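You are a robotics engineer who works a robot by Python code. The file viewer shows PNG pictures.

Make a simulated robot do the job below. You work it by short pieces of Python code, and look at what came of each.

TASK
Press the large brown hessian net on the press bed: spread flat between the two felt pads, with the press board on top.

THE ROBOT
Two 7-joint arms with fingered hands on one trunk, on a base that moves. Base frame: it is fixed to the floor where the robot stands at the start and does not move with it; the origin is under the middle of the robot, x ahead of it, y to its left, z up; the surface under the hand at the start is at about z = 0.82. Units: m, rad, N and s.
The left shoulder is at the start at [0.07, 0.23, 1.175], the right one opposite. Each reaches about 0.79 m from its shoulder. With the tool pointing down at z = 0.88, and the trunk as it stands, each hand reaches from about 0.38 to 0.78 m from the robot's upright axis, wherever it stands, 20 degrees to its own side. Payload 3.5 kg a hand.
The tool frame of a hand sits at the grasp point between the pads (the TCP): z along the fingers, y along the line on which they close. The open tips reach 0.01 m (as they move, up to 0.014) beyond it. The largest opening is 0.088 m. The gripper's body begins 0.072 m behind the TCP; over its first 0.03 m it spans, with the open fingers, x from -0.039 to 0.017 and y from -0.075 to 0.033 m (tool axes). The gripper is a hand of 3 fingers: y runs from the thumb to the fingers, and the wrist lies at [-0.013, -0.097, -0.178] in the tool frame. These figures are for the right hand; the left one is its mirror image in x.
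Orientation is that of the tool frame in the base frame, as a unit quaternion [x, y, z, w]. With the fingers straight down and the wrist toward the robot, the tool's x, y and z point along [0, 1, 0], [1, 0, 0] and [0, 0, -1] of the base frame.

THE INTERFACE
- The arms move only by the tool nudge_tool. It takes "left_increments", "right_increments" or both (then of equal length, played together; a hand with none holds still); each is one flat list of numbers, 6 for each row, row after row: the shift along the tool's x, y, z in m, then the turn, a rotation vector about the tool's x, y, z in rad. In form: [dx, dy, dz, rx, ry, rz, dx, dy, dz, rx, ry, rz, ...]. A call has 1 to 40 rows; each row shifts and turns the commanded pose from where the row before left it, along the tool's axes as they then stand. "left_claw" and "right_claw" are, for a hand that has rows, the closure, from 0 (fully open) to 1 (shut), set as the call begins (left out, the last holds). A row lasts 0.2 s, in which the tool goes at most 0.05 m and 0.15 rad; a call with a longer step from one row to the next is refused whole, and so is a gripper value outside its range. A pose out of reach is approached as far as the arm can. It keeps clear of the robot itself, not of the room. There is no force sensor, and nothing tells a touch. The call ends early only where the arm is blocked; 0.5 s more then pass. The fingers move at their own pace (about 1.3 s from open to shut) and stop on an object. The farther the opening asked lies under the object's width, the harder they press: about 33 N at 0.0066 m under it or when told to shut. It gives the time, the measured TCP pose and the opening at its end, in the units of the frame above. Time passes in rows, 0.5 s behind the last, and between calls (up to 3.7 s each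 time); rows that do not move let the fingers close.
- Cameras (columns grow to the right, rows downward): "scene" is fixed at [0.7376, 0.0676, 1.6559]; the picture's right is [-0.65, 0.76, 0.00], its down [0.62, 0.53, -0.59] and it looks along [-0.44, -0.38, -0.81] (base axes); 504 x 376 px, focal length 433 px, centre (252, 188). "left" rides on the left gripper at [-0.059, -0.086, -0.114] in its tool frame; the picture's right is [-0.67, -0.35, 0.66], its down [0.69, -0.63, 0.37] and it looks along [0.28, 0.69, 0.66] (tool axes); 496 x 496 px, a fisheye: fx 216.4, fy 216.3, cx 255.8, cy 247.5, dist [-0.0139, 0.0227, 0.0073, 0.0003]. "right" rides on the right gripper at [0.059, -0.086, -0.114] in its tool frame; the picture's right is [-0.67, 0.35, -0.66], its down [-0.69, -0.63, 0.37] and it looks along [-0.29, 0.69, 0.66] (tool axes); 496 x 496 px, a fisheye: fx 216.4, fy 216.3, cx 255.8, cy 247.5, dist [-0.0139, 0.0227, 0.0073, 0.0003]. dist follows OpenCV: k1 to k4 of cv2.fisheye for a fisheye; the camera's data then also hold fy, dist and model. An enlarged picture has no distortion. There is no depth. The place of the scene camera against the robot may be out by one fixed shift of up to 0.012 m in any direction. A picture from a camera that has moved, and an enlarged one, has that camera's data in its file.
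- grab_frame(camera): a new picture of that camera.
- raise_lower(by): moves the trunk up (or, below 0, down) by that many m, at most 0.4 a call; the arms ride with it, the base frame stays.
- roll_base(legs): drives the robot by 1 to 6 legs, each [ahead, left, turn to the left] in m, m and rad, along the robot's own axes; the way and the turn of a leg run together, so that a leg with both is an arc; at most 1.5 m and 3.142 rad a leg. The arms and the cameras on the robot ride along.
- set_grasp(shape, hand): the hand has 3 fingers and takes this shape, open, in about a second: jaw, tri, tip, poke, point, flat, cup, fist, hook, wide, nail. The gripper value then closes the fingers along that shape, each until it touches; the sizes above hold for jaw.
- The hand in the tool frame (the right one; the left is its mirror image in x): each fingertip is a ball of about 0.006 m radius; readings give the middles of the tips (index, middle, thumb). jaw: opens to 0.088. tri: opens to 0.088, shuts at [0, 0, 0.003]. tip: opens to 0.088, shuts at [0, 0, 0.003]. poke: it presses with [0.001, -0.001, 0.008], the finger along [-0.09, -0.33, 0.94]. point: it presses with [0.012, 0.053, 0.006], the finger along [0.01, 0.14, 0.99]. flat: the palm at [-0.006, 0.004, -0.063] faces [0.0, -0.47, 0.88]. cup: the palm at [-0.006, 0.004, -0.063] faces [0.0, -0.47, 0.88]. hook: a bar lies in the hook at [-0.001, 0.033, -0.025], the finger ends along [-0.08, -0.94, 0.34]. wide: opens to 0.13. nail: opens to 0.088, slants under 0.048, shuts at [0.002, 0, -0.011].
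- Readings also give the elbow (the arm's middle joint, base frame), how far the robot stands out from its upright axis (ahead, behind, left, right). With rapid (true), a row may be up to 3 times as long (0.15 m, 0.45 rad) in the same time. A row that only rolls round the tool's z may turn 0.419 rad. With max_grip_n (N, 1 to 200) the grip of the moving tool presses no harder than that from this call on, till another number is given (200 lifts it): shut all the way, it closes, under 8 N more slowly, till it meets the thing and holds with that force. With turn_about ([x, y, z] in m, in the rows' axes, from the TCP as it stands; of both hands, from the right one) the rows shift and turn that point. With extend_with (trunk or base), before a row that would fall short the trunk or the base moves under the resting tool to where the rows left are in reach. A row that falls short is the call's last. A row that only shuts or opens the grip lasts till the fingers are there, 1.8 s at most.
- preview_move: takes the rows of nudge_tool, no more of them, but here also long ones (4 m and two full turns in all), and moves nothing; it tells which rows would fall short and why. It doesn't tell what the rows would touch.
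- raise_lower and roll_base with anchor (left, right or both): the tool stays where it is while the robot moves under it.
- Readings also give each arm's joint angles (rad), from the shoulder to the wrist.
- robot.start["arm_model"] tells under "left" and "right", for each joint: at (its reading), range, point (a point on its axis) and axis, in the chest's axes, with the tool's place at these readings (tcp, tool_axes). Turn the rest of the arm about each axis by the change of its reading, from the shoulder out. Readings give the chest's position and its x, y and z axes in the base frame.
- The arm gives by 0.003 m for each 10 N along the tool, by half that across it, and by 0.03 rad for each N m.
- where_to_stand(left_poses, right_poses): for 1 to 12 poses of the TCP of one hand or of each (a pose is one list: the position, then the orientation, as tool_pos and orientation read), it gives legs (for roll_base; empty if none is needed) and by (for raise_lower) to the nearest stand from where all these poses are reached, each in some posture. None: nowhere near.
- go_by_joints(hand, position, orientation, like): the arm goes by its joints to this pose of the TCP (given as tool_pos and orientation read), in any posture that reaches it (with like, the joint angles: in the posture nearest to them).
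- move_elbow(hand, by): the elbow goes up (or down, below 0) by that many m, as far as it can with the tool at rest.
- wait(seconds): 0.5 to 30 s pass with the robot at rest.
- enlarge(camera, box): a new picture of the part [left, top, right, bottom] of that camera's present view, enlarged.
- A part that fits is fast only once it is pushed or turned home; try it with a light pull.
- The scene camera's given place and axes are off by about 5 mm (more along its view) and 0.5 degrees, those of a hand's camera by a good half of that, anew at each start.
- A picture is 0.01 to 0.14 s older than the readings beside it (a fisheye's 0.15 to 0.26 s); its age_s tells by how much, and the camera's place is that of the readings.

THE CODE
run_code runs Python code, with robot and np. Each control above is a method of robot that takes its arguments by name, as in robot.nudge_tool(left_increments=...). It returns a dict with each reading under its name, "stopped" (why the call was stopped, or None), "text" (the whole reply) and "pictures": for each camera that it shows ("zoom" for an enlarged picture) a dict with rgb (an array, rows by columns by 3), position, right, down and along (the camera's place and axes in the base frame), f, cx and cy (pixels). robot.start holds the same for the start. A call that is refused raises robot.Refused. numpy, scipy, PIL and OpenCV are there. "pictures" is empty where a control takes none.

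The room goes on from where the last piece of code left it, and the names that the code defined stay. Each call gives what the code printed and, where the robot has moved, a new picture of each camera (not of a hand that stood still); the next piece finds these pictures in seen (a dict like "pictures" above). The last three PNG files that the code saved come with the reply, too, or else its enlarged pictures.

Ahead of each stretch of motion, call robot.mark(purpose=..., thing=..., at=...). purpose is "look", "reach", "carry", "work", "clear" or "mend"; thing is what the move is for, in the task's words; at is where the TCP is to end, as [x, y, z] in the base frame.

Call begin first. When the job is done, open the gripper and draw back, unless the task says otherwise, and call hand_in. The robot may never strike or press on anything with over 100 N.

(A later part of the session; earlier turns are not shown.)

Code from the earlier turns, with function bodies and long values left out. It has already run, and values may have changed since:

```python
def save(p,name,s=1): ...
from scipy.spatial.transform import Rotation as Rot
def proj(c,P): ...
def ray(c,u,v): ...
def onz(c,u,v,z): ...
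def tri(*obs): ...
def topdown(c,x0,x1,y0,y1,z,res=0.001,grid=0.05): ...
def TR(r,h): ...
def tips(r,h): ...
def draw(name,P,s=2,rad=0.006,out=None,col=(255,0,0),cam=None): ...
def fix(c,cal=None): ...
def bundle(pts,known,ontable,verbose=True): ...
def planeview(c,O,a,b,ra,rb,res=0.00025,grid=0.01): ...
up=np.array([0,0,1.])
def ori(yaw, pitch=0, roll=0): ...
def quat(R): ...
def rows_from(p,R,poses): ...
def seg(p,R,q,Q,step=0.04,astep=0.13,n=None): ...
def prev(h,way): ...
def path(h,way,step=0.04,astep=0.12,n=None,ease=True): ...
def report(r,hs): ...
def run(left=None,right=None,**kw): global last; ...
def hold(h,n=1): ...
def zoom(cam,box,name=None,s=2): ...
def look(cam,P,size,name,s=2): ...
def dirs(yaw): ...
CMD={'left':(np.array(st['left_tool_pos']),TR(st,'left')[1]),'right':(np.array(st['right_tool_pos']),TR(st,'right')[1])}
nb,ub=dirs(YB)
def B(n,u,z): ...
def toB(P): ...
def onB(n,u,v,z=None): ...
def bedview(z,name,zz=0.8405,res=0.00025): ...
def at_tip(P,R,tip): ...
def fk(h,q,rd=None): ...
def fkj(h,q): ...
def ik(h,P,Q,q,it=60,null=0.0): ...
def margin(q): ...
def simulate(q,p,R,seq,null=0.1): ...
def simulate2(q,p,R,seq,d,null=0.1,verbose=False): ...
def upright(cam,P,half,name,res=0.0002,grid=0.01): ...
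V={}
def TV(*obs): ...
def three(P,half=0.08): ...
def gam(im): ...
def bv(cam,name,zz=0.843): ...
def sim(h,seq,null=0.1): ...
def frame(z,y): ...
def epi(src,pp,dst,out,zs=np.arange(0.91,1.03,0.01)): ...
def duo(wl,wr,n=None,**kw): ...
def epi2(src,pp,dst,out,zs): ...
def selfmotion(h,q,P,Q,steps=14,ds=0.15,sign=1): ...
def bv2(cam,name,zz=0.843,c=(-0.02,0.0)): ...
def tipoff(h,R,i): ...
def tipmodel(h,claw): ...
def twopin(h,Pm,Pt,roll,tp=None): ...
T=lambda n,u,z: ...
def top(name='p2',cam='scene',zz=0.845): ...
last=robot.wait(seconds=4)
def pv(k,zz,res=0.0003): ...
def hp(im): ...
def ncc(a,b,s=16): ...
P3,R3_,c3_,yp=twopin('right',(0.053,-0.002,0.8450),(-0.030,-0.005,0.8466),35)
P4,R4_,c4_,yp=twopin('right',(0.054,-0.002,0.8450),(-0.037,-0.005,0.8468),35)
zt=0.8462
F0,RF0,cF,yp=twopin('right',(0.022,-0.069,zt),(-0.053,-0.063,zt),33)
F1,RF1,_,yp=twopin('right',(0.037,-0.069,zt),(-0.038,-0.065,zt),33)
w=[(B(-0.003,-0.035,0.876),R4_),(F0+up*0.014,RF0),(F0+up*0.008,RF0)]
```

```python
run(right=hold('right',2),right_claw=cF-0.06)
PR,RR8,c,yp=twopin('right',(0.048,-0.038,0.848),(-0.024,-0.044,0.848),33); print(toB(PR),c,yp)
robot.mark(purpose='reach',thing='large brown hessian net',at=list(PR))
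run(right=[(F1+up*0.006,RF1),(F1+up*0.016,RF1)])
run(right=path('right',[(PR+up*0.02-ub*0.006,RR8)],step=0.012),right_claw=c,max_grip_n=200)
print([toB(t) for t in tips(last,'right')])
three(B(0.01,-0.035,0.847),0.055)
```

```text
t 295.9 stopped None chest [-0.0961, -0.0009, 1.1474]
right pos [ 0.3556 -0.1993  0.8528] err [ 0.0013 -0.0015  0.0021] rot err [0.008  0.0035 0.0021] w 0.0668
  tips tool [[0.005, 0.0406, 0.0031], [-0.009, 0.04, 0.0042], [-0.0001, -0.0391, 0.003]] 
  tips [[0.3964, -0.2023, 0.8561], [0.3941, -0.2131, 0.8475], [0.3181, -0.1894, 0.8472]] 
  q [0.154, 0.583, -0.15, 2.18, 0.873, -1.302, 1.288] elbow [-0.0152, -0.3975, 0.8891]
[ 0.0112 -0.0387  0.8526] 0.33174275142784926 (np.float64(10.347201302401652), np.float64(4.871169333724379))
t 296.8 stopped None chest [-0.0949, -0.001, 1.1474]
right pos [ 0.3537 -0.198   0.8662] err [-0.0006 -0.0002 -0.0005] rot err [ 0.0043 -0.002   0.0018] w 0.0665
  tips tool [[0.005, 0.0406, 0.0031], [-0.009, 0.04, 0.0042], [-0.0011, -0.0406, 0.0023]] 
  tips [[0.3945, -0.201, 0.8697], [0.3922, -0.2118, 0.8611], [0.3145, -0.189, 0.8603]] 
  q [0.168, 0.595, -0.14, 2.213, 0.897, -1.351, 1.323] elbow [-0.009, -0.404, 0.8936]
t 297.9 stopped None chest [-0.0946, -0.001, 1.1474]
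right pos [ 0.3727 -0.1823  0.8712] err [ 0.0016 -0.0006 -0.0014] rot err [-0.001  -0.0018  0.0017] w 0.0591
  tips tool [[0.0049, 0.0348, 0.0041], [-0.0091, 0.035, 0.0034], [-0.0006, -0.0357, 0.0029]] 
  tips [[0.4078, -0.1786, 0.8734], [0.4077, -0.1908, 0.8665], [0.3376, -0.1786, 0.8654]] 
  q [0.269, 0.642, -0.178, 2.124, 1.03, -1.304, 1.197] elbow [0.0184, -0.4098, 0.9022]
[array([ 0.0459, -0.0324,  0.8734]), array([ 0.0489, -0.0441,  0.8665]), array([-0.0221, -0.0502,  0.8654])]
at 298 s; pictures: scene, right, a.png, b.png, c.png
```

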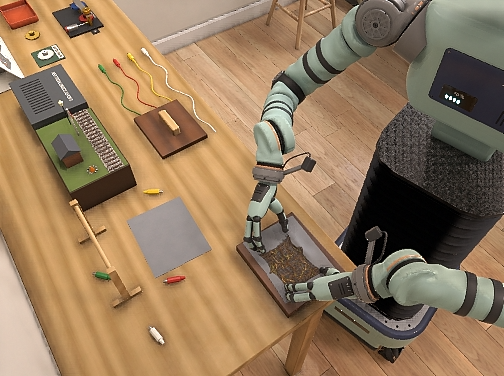

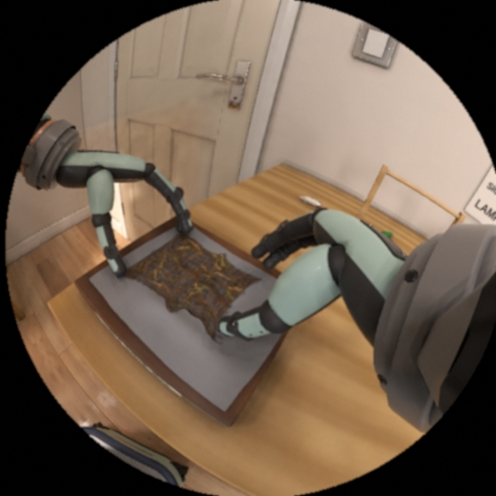

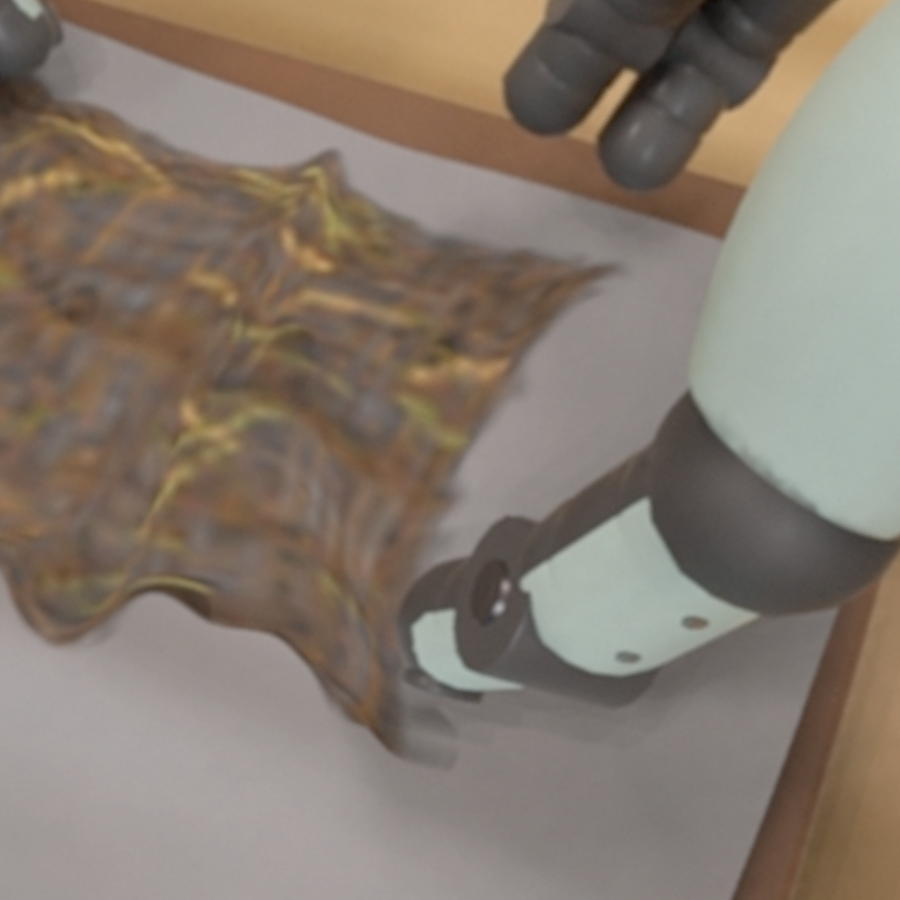

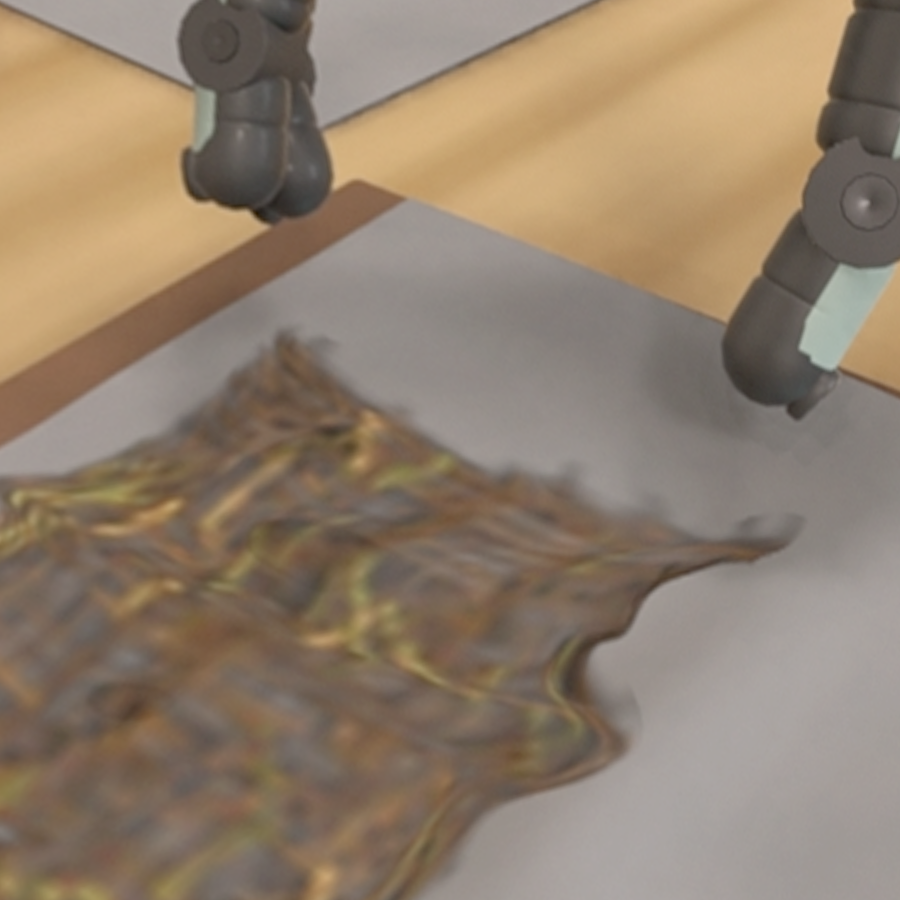

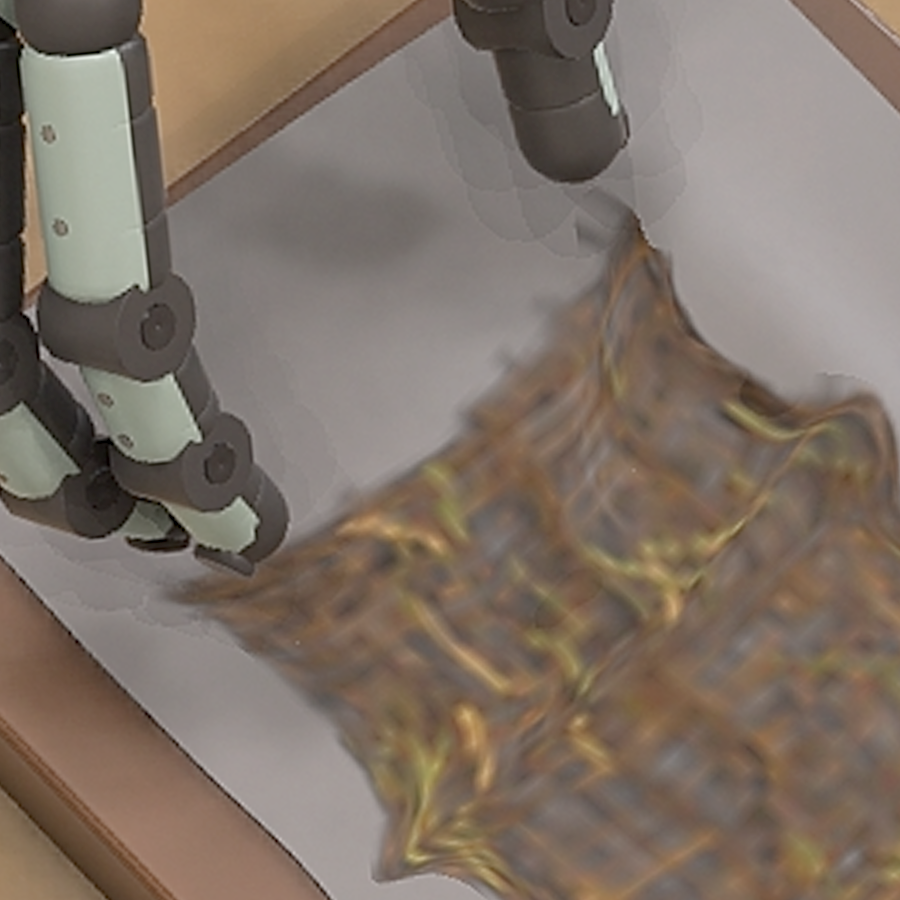

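```python
print('far',TV(('a',615,268),('b',288,335),('c',170,595)))
print('near',TV(('a',398,752),('b',785,548),('c',636,218)))
print('near fringe',TV(('a',455,765),('b',800,518),('c',593,192)))
print('near cusp',TV(('a',60,640),('b',625,745),('c',870,398)))
print('near arch',TV(('a',205,588),('b',575,640),('c',728,403)))
print(toB(CMD['left'][0]),[toB(t) for t in tips(last,'left')],last['left_fingertips'])
top('s')
```

```text
far (array([ 0.0471, -0.0438,  0.8445]), [0.0011, 0.0015, 0.0007])
near (array([-0.0294, -0.0451,  0.846 ]), [0.0013, 0.0013, 0.0006])
near fringe (array([-0.0281, -0.0514,  0.8457]), [0.0012, 0.0012, 0.0004])
near cusp (array([-0.0329, -0.0061,  0.8488]), [0.001, 0.0012, 0.0005])
near arch (array([-0.0199, -0.0172,  0.8472]), [0.0009, 0.001, 0.0001])
[0.0073 0.0586 0.8498] [array([0.0454, 0.0485, 0.8549]), array([0.0469, 0.0605, 0.8481]), array([-0.0347,  0.0596,  0.8481])] [[-0.0046, 0.0407, 0.004], [0.0092, 0.0401, 0.0023], [-0.0038, -0.0405, 0.0031]]
at 298 s; pictures: s.png
```

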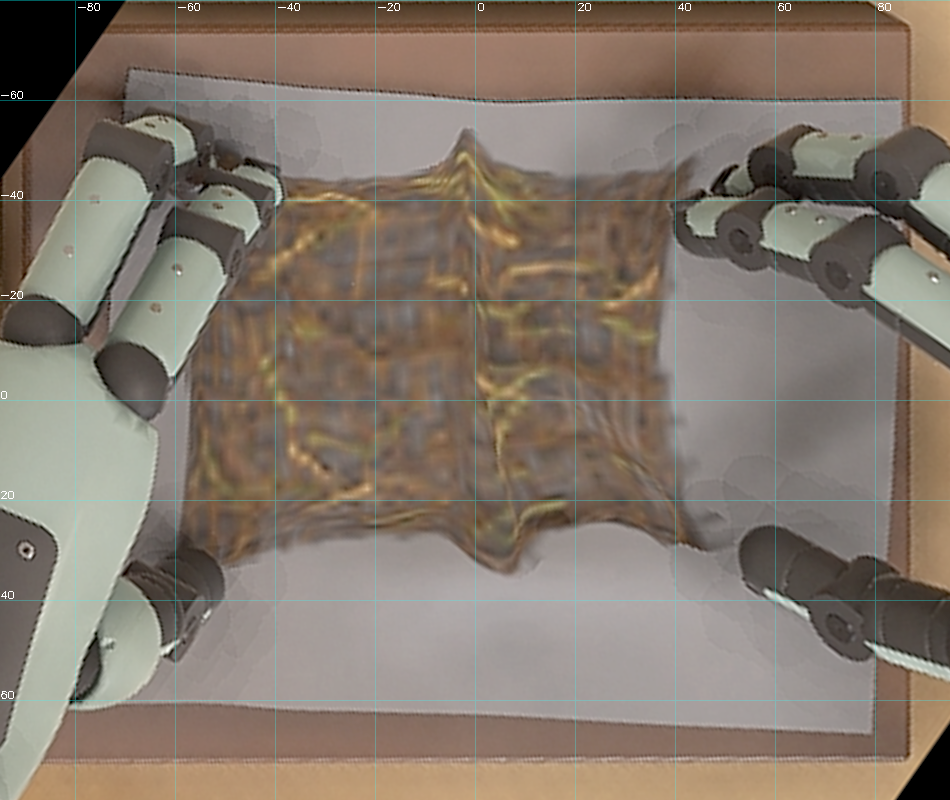

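```python
tp=last['right_fingertips']; zm,zt=0.8445,0.8456
tl=tipmodel('left',0.195); cur=[toB(CMD['left'][0]+CMD['left'][1]@t) for t in tl]; print(cur)
PL2,RL3,_,yp=twopin('left',(cur[1][0],cur[1][1],cur[1][2]-0.0015),(cur[2][0],cur[2][1],cur[2][2]+0.0005),-36,tp=tl); print(toB(PL2),yp)
P0,R0_,_,yp=twopin('right',(0.0432,-0.0395,zm),(-0.0275,-0.0415,zt),33,tp=tp); print(toB(P0),yp)
P1,R1_,c1_,yp=twopin('right',(0.0445,-0.053,zm),(-0.034,-0.056,zt),33); print(toB(P1),c1_,yp)
robot.mark(purpose='work',thing='large brown hessian net',at=list(P1))
run(right=path('right',[(P0+up*0.011,R0_),(P0,R0_)],step=0.01),left=[(PL2,RL3)],max_grip_n=1)
print([toB(t) for t in tips(last,'right')],last['right_fingertips'])
run(right=path('right',[(P1,R1_)],n=4),right_claw=c1_)
print([toB(t) for t in tips(last,'left')],[toB(t) for t in tips(last,'right')],last['right_fingertips'])
top('s'); upright('left',B(0.005,0.0,0.846),0.08,'b',res=0.00017); upright('right',B(0.0,0.0,0.846),0.08,'a',res=0.00017)
```

```text
[array([0.0468, 0.0483, 0.8546]), array([0.0499, 0.059 , 0.8457]), array([-0.0339,  0.0627,  0.845 ])]
[0.0075 0.0586 0.8494] (np.float64(-6.987097189208171), np.float64(3.6253571720128037))
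[ 0.0076 -0.0382  0.8503] (np.float64(7.1461992322491845), np.float64(3.189440987451107))
[ 0.0047 -0.0521  0.8495] 0.2572424812500561 (np.float64(7.228671050943891), np.float64(3.74748373789582))
t 299.2 stopped None chest [-0.0965, -0.001, 1.1483]
left pos [ 0.3926 -0.0793  0.8518] err [-0.0013  0.0016  0.0024] rot err [-0.0019 -0.009  -0.002 ] w 0.0721
  tips tool [[-0.0046, 0.0407, 0.004], [0.0077, 0.0404, 0.0024], [-0.0027, -0.0409, 0.003]] 
  tips [[0.428, -0.1001, 0.8542], [0.4322, -0.09, 0.8483], [0.3533, -0.0678, 0.848]] 
  q [1.04, 0.534, -1.08, 1.623, -2.545, 0.777, -2.231] elbow [0.2037, 0.3229, 0.9961]
right pos [ 0.3705 -0.1756  0.8527] err [ 0.0012 -0.0012  0.0024] rot err [ 0.0015 -0.0052 -0.0055] w 0.0591
  tips tool [[0.0049, 0.0348, 0.0041], [-0.0077, 0.0353, 0.0025], [0.0011, -0.0359, 0.0036]] 
  tips [[0.4058, -0.1741, 0.8541], [0.4051, -0.1856, 0.8485], [0.3356, -0.1678, 0.8481]] 
  q [0.246, 0.585, -0.206, 2.107, 0.93, -1.304, 1.25] elbow [0.011, -0.3975, 0.896]
[array([ 0.0428, -0.0285,  0.8541]), array([ 0.045 , -0.0398,  0.8485]), array([-0.0267, -0.0404,  0.8481])] [[0.0049, 0.0348, 0.0041], [-0.0077, 0.0353, 0.0025], [0.0011, -0.0359, 0.0036]]
t 300.4 stopped None chest [-0.0963, 0.0016, 1.1501]
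right pos [ 0.3637 -0.1856  0.8511] err [0.0008 0.0015 0.0016] rot err [ 0.0075 -0.0037 -0.0001] w 0.0681
  tips tool [[0.004, 0.039, 0.0045], [-0.0067, 0.0412, 0.0044], [0.0033, -0.0381, 0.0027]] 
  tips [[0.4031, -0.185, 0.8522], [0.4045, -0.1942, 0.8466], [0.3266, -0.1764, 0.8481]] 
  q [0.208, 0.613, -0.182, 2.124, 0.951, -1.269, 1.22] elbow [0.0003, -0.4037, 0.8939]
[array([0.0453, 0.049 , 0.8542]), array([0.0477, 0.0595, 0.8472]), array([-0.0351,  0.061 ,  0.8478])] [array([ 0.043 , -0.0397,  0.8522]), array([ 0.0467, -0.0483,  0.8466]), array([-0.0332, -0.0509,  0.8481])] [[0.004, 0.039, 0.0045], [-0.0067, 0.0412, 0.0044], [0.0033, -0.0381, 0.0027]]
at 301 s; pictures: scene, right, s.png, b.png, a.png
```

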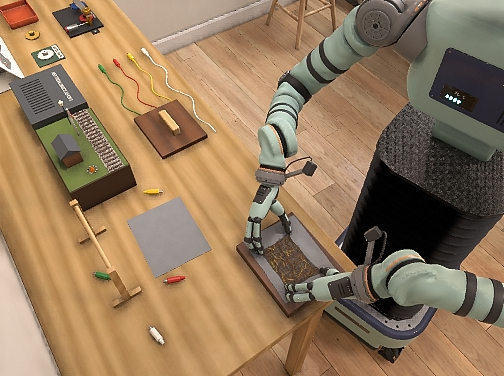

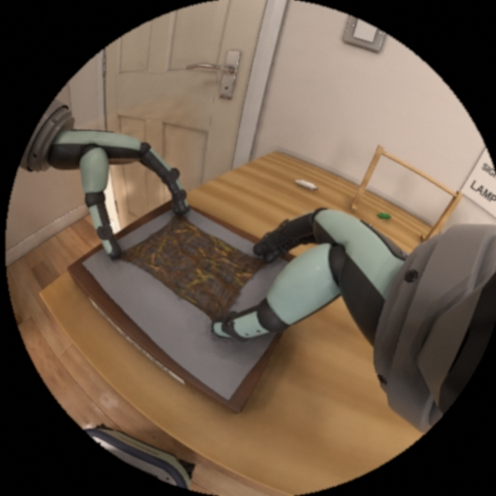

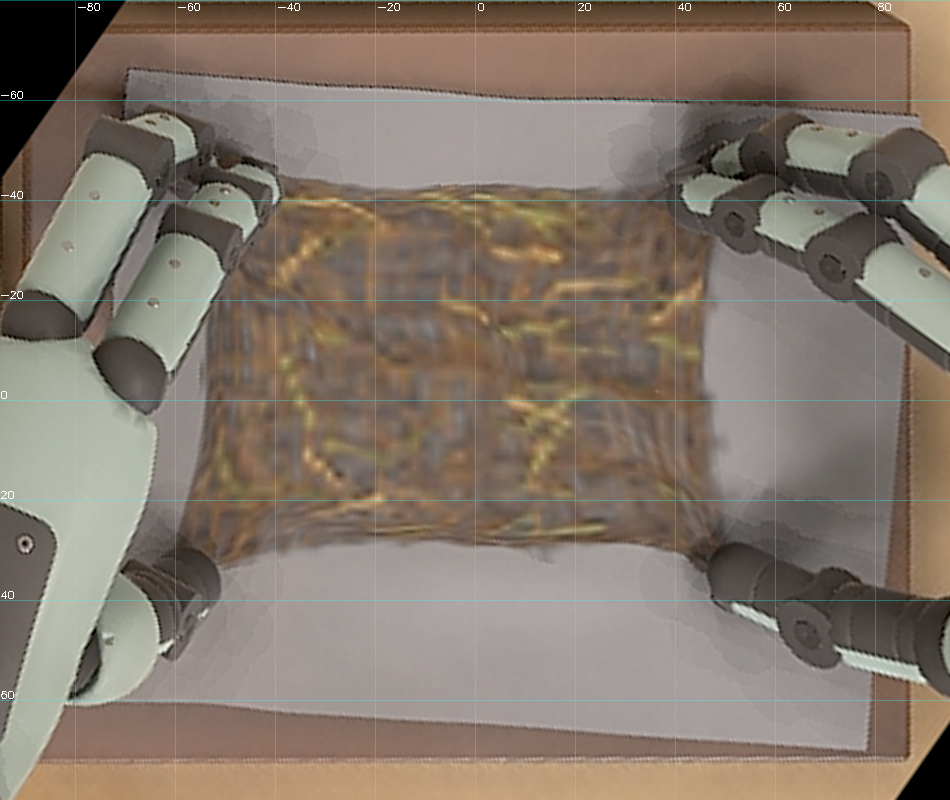

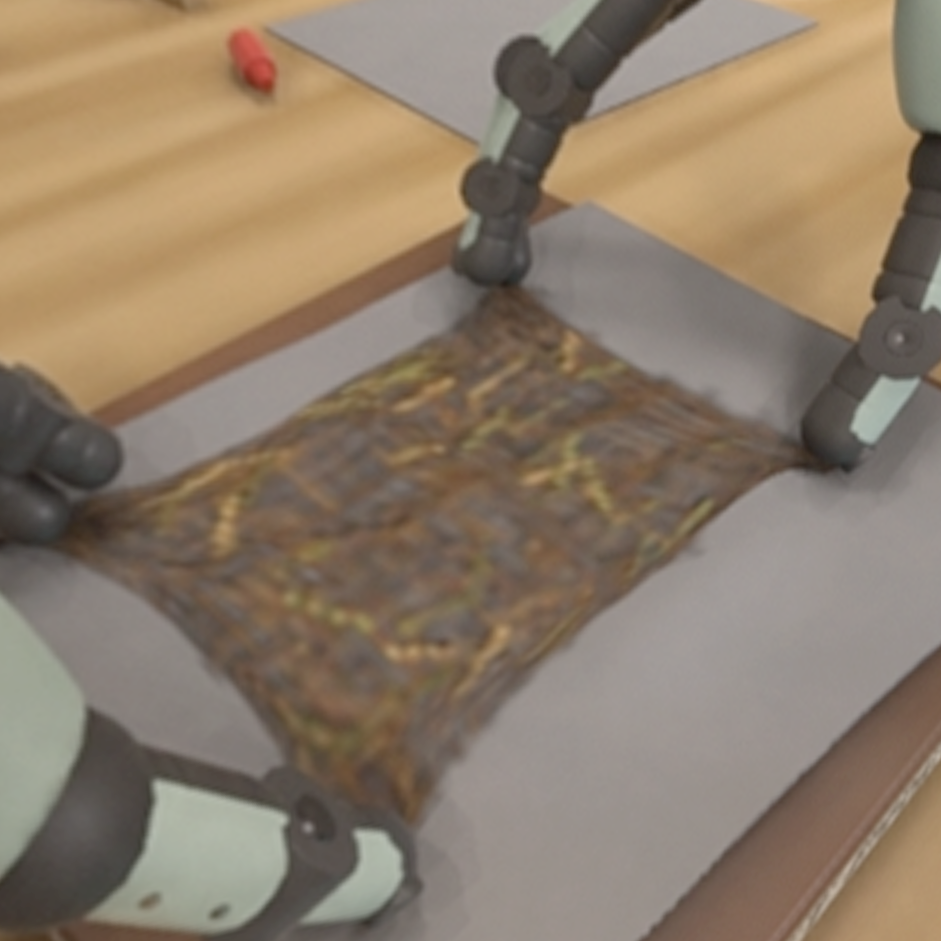

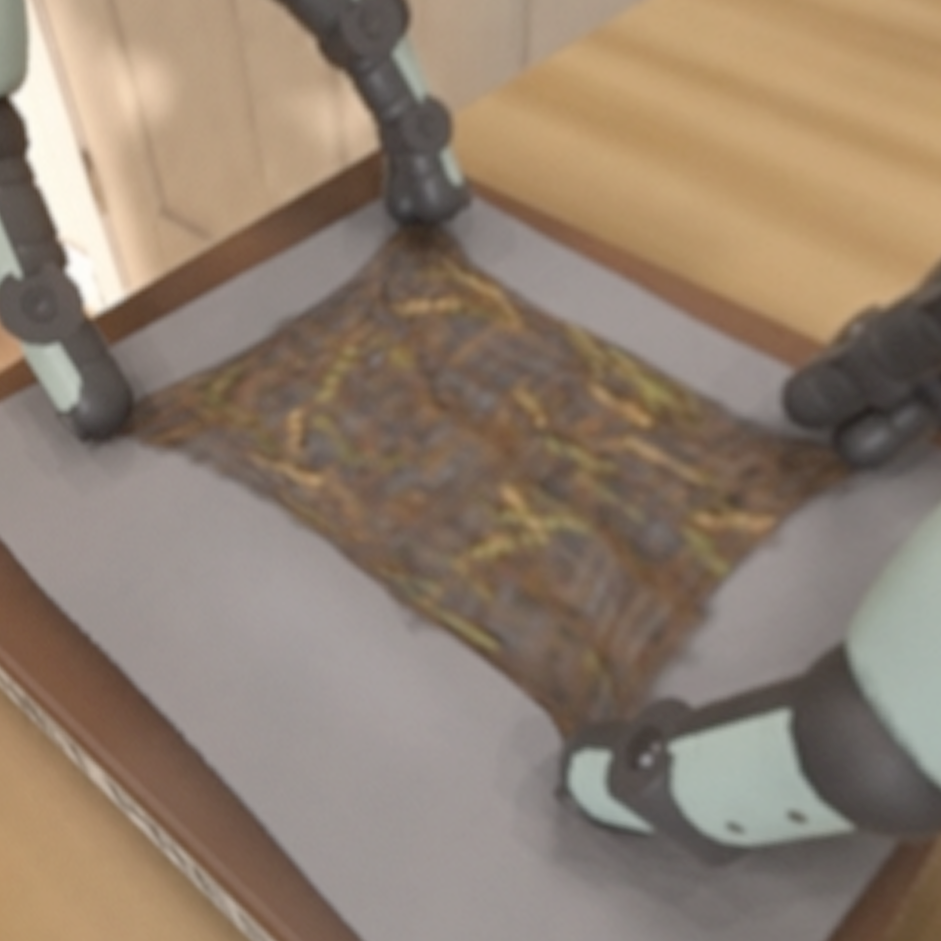

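```python
robot.mark(purpose='reach',thing='large brown hessian net',at=list(PL2+up*0.03+ub*0.02))
run(left=[(PL2-ub*0.002+up*0.001,RL3),(PL2-ub*0.003+up*0.006,RL3),(PL2-ub*0.001+up*0.016,RL3),(PL2+ub*0.010+up*0.026,RL3),(PL2+ub*0.02+up*0.028,RL3)])
print([toB(t) for t in tips(last,'left')])
top('s'); upright('left',B(0.005,0.05,0.846),0.06,'b',res=0.00013); upright('right',B(0.005,0.05,0.846),0.06,'a',res=0.00013)
```

```text
t 302.7 stopped None chest [-0.0949, 0.0001, 1.1491]
left pos [ 0.3963 -0.0599  0.8781] err [-0.0027  0.0016  0.0007] rot err [-0.0008 -0.0029 -0.0012] w 0.07
  tips tool [[-0.0046, 0.0402, 0.0045], [0.0101, 0.0418, 0.0037], [-0.0004, -0.0419, 0.002]] 
  tips [[0.4312, -0.0808, 0.8798], [0.4378, -0.0701, 0.872], [0.357, -0.0458, 0.8739]] 
  q [1.075, 0.613, -1.065, 1.693, -2.48, 0.813, -2.244] elbow [0.2122, 0.3408, 1.0161]
[array([0.0435, 0.0682, 0.8798]), array([0.0471, 0.0802, 0.872 ]), array([-0.0372,  0.0831,  0.8739])]
at 303 s; pictures: scene, left, s.png, b.png, a.png
```

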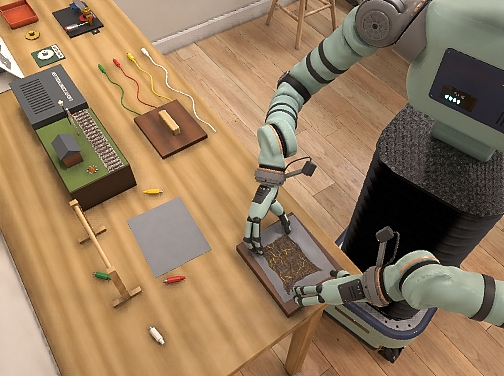

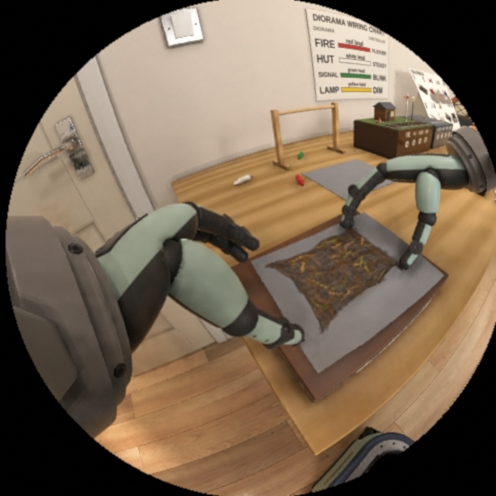

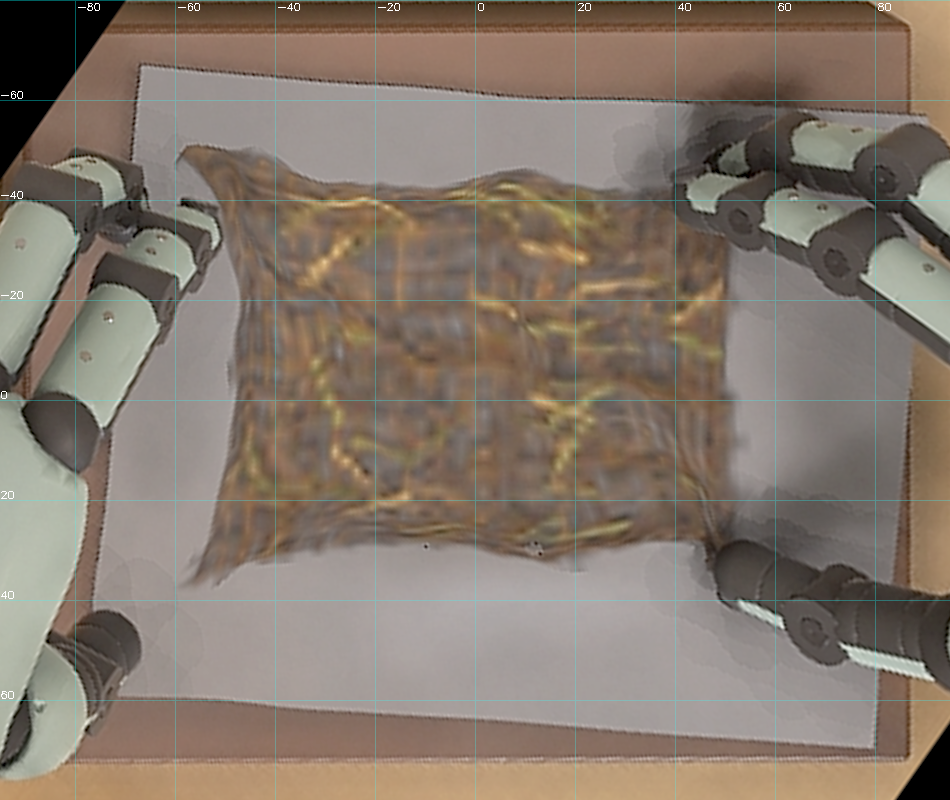

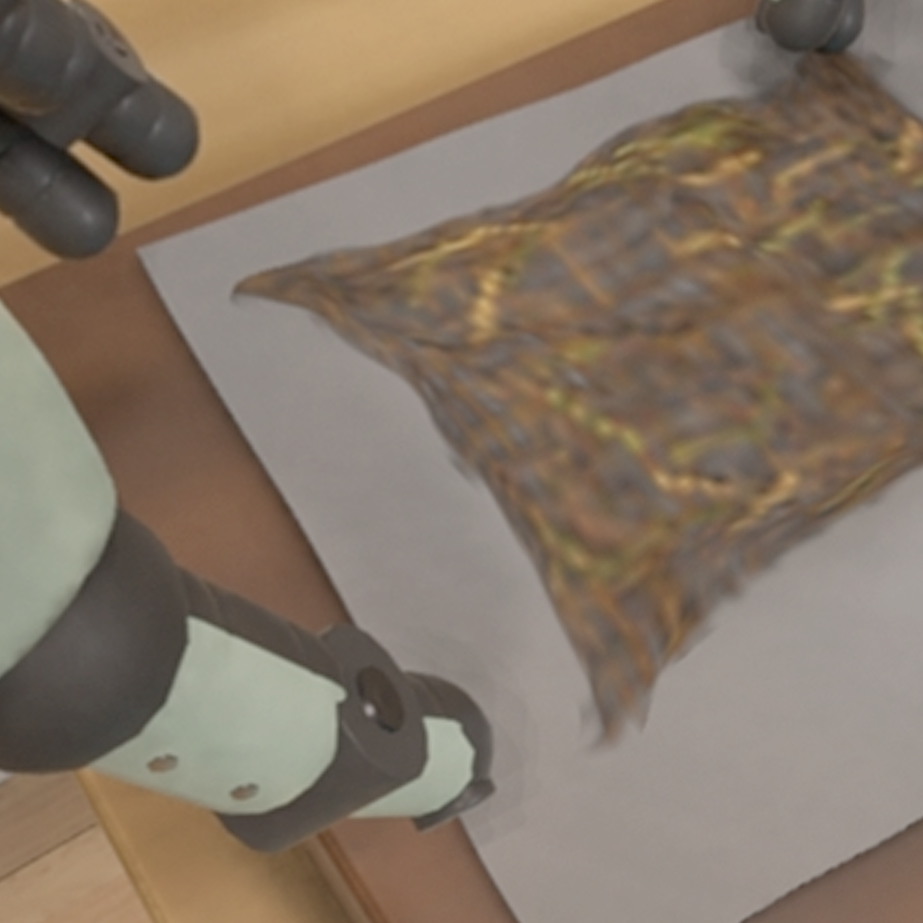

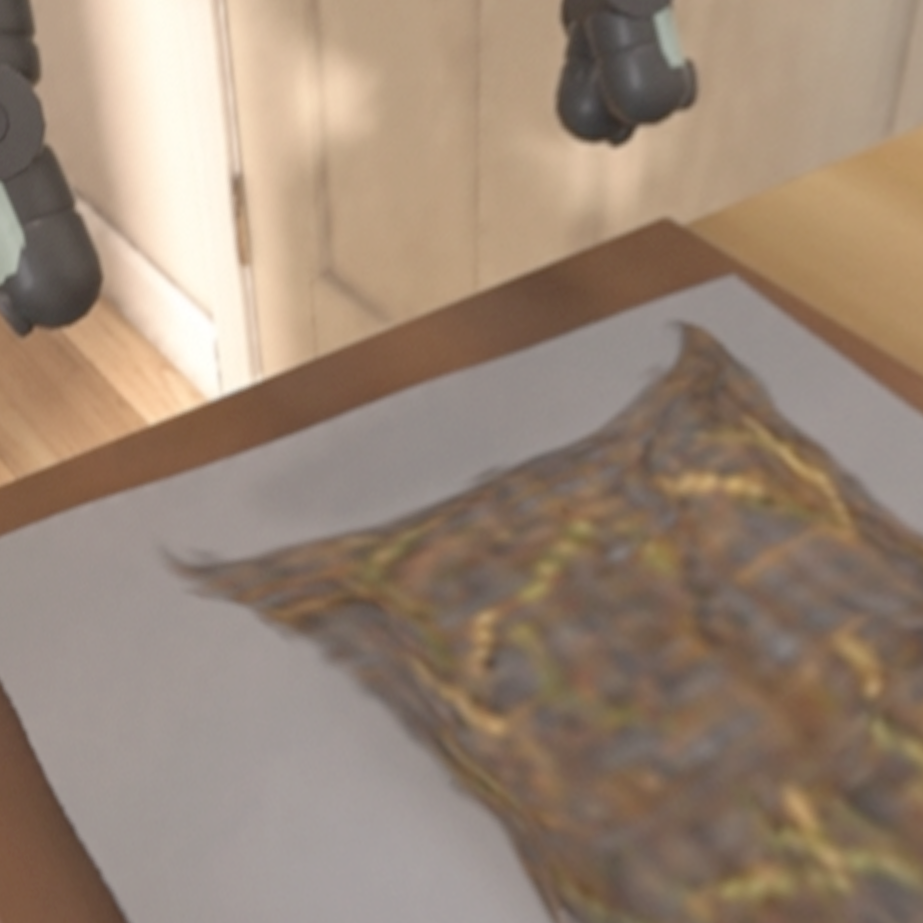

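```python
print('far',TV(('a',680,322),('b',235,293)),toB(onz(V['b'],235,293,0.844)),toB(onz(V['a'],680,322,0.844)))
print('near',TV(('a',175,565),('b',603,742)),toB(onz(V['b'],612,715,0.844)),toB(onz(V['a'],205,578,0.844)))
print('felt',TV(('a',735,275),('b',137,250)))
print(last['left_fingertips'],last['right_fingertips'],[toB(t) for t in tips(last,'right')],toB(CMD['right'][0]))
```

```text
far (array([0.0511, 0.0593, 0.8434]), [0.0009, 0.0009]) [0.0494 0.0597 0.844 ] [0.0517 0.0592 0.844 ]
near (array([-0.0345,  0.0572,  0.8429]), [0.0012, 0.0012]) [-0.034   0.0548  0.844 ] [-0.0318  0.0523  0.844 ]
felt (array([0.0695, 0.0665, 0.8409]), [0.0009, 0.0009])
[[-0.0046, 0.0402, 0.0045], [0.0101, 0.0418, 0.0037], [-0.0004, -0.0419, 0.002]] [[0.004, 0.039, 0.0045], [-0.0079, 0.0405, 0.0025], [0.0032, -0.0392, 0.0027]] [array([ 0.0434, -0.0417,  0.8527]), array([ 0.0466, -0.0524,  0.848 ]), array([-0.0339, -0.0529,  0.8486])] [ 0.0047 -0.0521  0.8495]
at 303 s; pictures: none, as the robot has not moved
```

```python
zl=0.8440
L0,RL0,cL,yp=twopin('left',(0.0505,0.0545,zl),(-0.030,0.0535,zl+0.0008),-36); print(toB(L0),cL,yp)
robot.mark(purpose='work',thing='large brown hessian net',at=list(L0))
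run(left=path('left',[(L0+up*0.018+ub*0.003,RL0),(L0+up*0.009,RL0)],step=0.015),left_claw=cL,max_grip_n=200)
run(left=path('left',[(L0,RL0)],n=2),max_grip_n=1)
print([toB(t) for t in tips(last,'left')],last['left_fingertips'])
top('p1')
def rigid(h,ang,piv,d):
    Q=Rot.from_euler('z',ang,degrees=True).as_matrix(); p,R=CMD[h]; c=B(piv[0],piv[1],p[2])
    return (c+Q@(p-c)+nb*d[0]+ub*d[1],Q@R)
robot.mark(purpose='mend',thing='felt pad',at=list(rigid('left',3.5,(-0.032,0.054),(0,0.004))[0]))
pl,pr=duo([rigid('left',3.5,(-0.032,0.054),(-0.001,0.004))],[rigid('right',3.5,(-0.032,0.054),(-0.001,0.004))],n=3)
run(left=pl,right=pr)
print([toB(t) for t in tips(last,'left')],[toB(t) for t in tips(last,'right')])
top('s'); top('l','left')
```

```text
[0.0098 0.0518 0.849 ] 0.2343162973829592 (np.float64(-3.9377458567829713), np.float64(4.143352047383408))
t 303.8 stopped None chest [-0.0949, 0.0001, 1.1487]
left pos [ 0.3934 -0.0878  0.8576] err [-0.001   0.0002 -0.0004] rot err [ 0.0004  0.0027 -0.0002] w 0.0686
  tips tool [[-0.0049, 0.0398, 0.0043], [0.0099, 0.0391, 0.0032], [-0.0002, -0.0408, 0.0031]] 
  tips [[0.4289, -0.1067, 0.8598], [0.4329, -0.0947, 0.8519], [0.3544, -0.0767, 0.8524]] 
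  q [1.031, 0.506, -1.059, 1.651, -2.669, 0.853, -2.147] elbow [0.2065, 0.3169, 0.9913]
t 304.7 stopped None chest [-0.0952, 0.0005, 1.1492]
left pos [ 0.3934 -0.0874  0.8532] err [-0.001   0.0006  0.0042] rot err [-0.0032  0.0001 -0.0008] w 0.0691
  tips tool [[-0.0049, 0.0398, 0.0043], [0.0088, 0.04, 0.002], [-0.0006, -0.0409, 0.0031]] 
  tips [[0.4289, -0.1063, 0.8555], [0.4335, -0.0948, 0.8493], [0.3542, -0.0765, 0.8481]] 
  q [1.025, 0.501, -1.063, 1.635, -2.665, 0.834, -2.15] elbow [0.2046, 0.3151, 0.9863]
[array([0.0478, 0.0429, 0.8555]), array([0.0494, 0.0553, 0.8493]), array([-0.032 ,  0.0526,  0.8481])] [[-0.0049, 0.0398, 0.0043], [0.0088, 0.04, 0.002], [-0.0006, -0.0409, 0.0031]]
dist [0.104 0.104 0.104]
every row is in reach
t 305.8 stopped None chest [-0.0974, -0.0015, 1.1493]
left pos [ 0.3922 -0.0815  0.8524] err [-0.003  -0.      0.0034] rot err [ 0.0002 -0.0019 -0.0026] w 0.0669
  tips tool [[-0.0049, 0.0398, 0.0043], [0.0082, 0.0402, 0.0029], [-0.0012, -0.0391, 0.0022]] 
  tips [[0.4288, -0.0983, 0.8547], [0.4327, -0.0875, 0.8482], [0.3541, -0.0734, 0.8484]] 
  q [0.995, 0.504, -1.045, 1.674, -2.766, 0.885, -2.082] elbow [0.1979, 0.318, 0.9826]
right pos [ 0.3702 -0.1825  0.8525] err [ 0.0004 -0.0002  0.003 ] rot err [-0.0026 -0.0033 -0.0055] w 0.0669
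  tips tool [[0.004, 0.039, 0.0045], [-0.0079, 0.038, 0.0032], [0.0024, -0.0395, 0.0029]] 
  tips [[0.4095, -0.1797, 0.8536], [0.4081, -0.1903, 0.8482], [0.3313, -0.1759, 0.8486]] 
  q [0.253, 0.635, -0.199, 2.077, 1.014, -1.25, 1.157] elbow [0.0145, -0.4072, 0.9009]
[array([0.0456, 0.0506, 0.8547]), array([0.0467, 0.0621, 0.8482]), array([-0.033 ,  0.0557,  0.8484])] [array([ 0.0478, -0.033 ,  0.8536]), array([ 0.0492, -0.0436,  0.8482]), array([-0.0288, -0.0493,  0.8486])]
at 306 s; pictures: scene, right, left, p1.png, s.png, l.png
```

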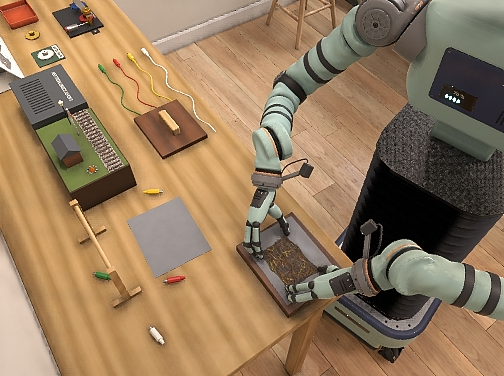

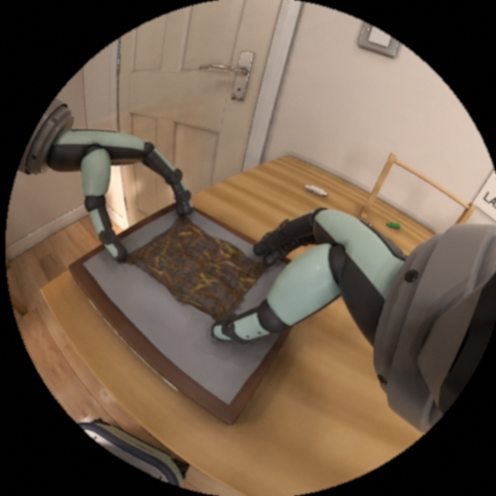

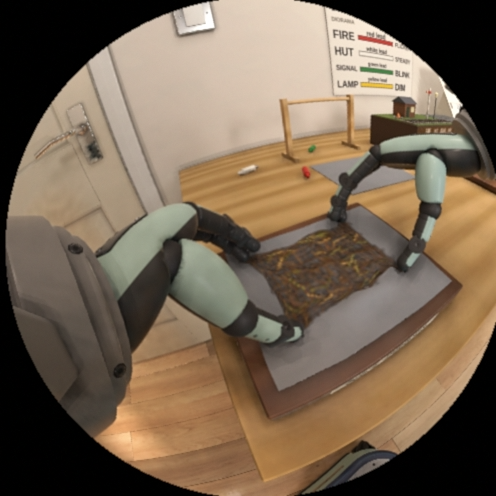

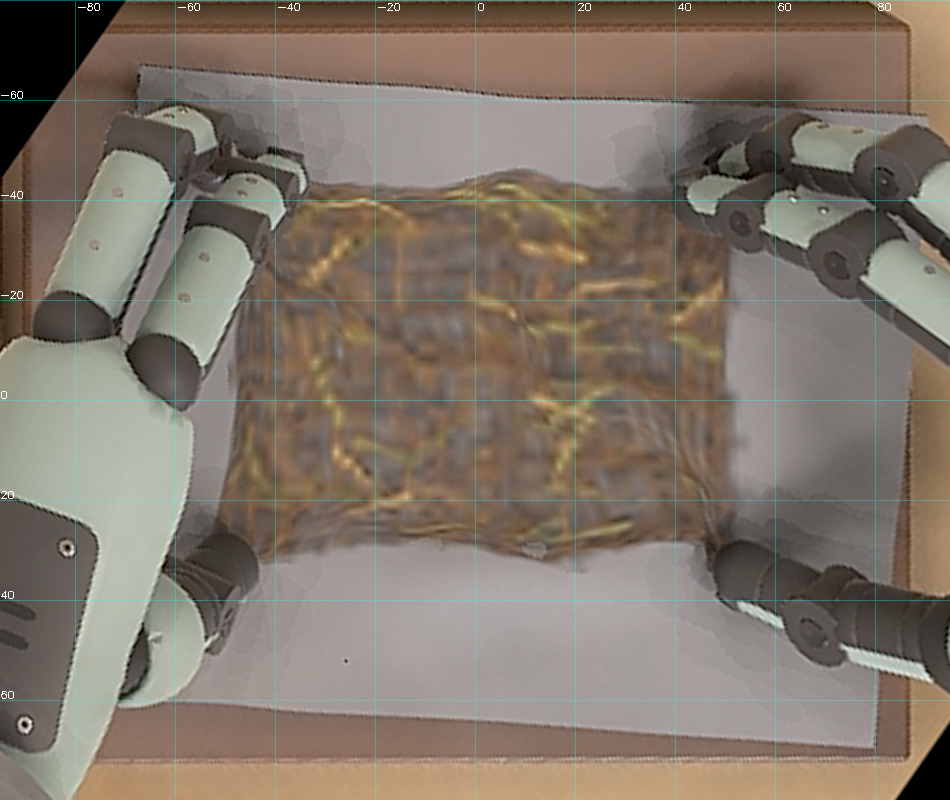

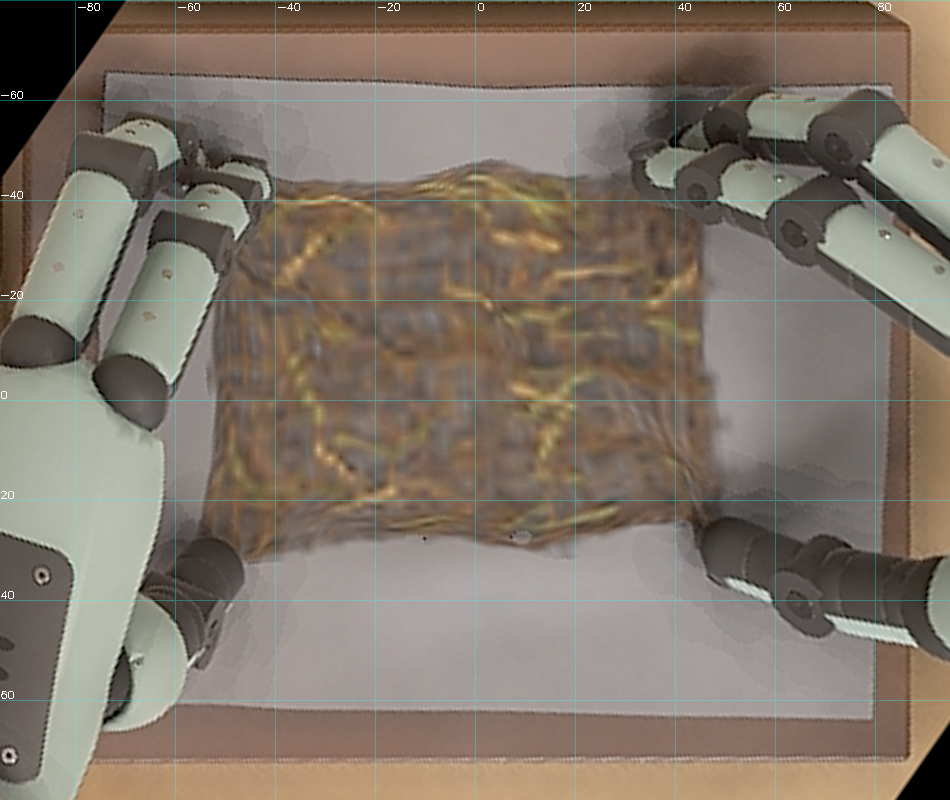

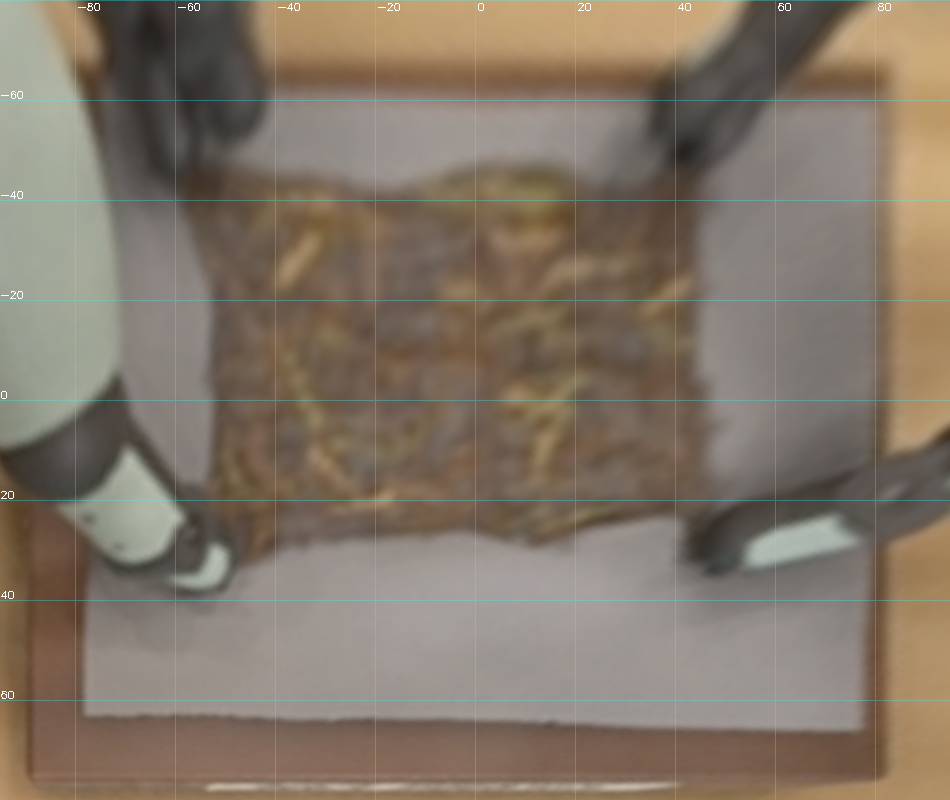

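```python
def both(lm,lt,rm,rt,n=4,zl=(0.844,0.8448),zr=(0.8445,0.8456)):
    L,RL,cl,_=twopin('left',(*lm,zl[0]),(*lt,zl[1]),-36); P,RP,cr,_=twopin('right',(*rm,zr[0]),(*rt,zr[1]),33)
    pl,pr=duo([(L,RL)],[(P,RP)],n=n); print(cl,cr)
    run(left=pl,right=pr,left_claw=max(cl,0),right_claw=max(cr,0),max_grip_n=1)
    print('L',[toB(t) for t in tips(last,'left')][1:],'R',[toB(t) for t in tips(last,'right')][1:])
robot.mark(purpose='work',thing='large brown hessian net',at=list(B(0.006,-0.058,0.85)))
both((0.050,0.063),(-0.035,0.061),(0.048,-0.057),(-0.036,-0.061))
top('s'); upright('left',B(0.005,0.0,0.846),0.08,'b',res=0.00017); upright('right',B(0.0,0.0,0.846),0.08,'a',res=0.00017)
```

```text
dist [0.106 0.111 0.115 0.116]
every row is in reach
0.18110816239700442 0.19199963091236677
t 307.1 stopped None chest [-0.0955, 0.0006, 1.1495]
left pos [ 0.3937 -0.0789  0.8517] err [-0.0001  0.0008  0.0028] rot err [-0.0096 -0.0007  0.0046] w 0.0734
  tips tool [[-0.0051, 0.0408, 0.0043], [0.0075, 0.0419, 0.0031], [-0.0031, -0.0418, 0.0027]] 
  tips [[0.4305, -0.0975, 0.8542], [0.4353, -0.0876, 0.8478], [0.3527, -0.0703, 0.8483]] 
  q [1.005, 0.52, -1.054, 1.663, -2.695, 0.843, -2.124] elbow [0.1992, 0.3203, 0.9876]
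right pos [ 0.3645 -0.1881  0.8532] err [0.002  0.0035 0.0038] rot err [ 0.0055 -0.0071  0.0034] w 0.0735
  tips tool [[0.0048, 0.042, 0.0044], [-0.0086, 0.0426, 0.0035], [0.0025, -0.0409, 0.0028]] 
  tips [[0.4069, -0.187, 0.855], [0.4065, -0.1988, 0.8485], [0.3245, -0.1793, 0.8494]] 
  q [0.209, 0.625, -0.18, 2.121, 0.967, -1.258, 1.208] elbow [0.0014, -0.4103, 0.8965]
L [array([0.0492, 0.0626, 0.8478]), array([-0.035 ,  0.0583,  0.8483])] R [array([ 0.0498, -0.0522,  0.8485]), array([-0.0344, -0.0543,  0.8494])]
at 307 s; pictures: scene, right, left, s.png, b.png, a.png
```

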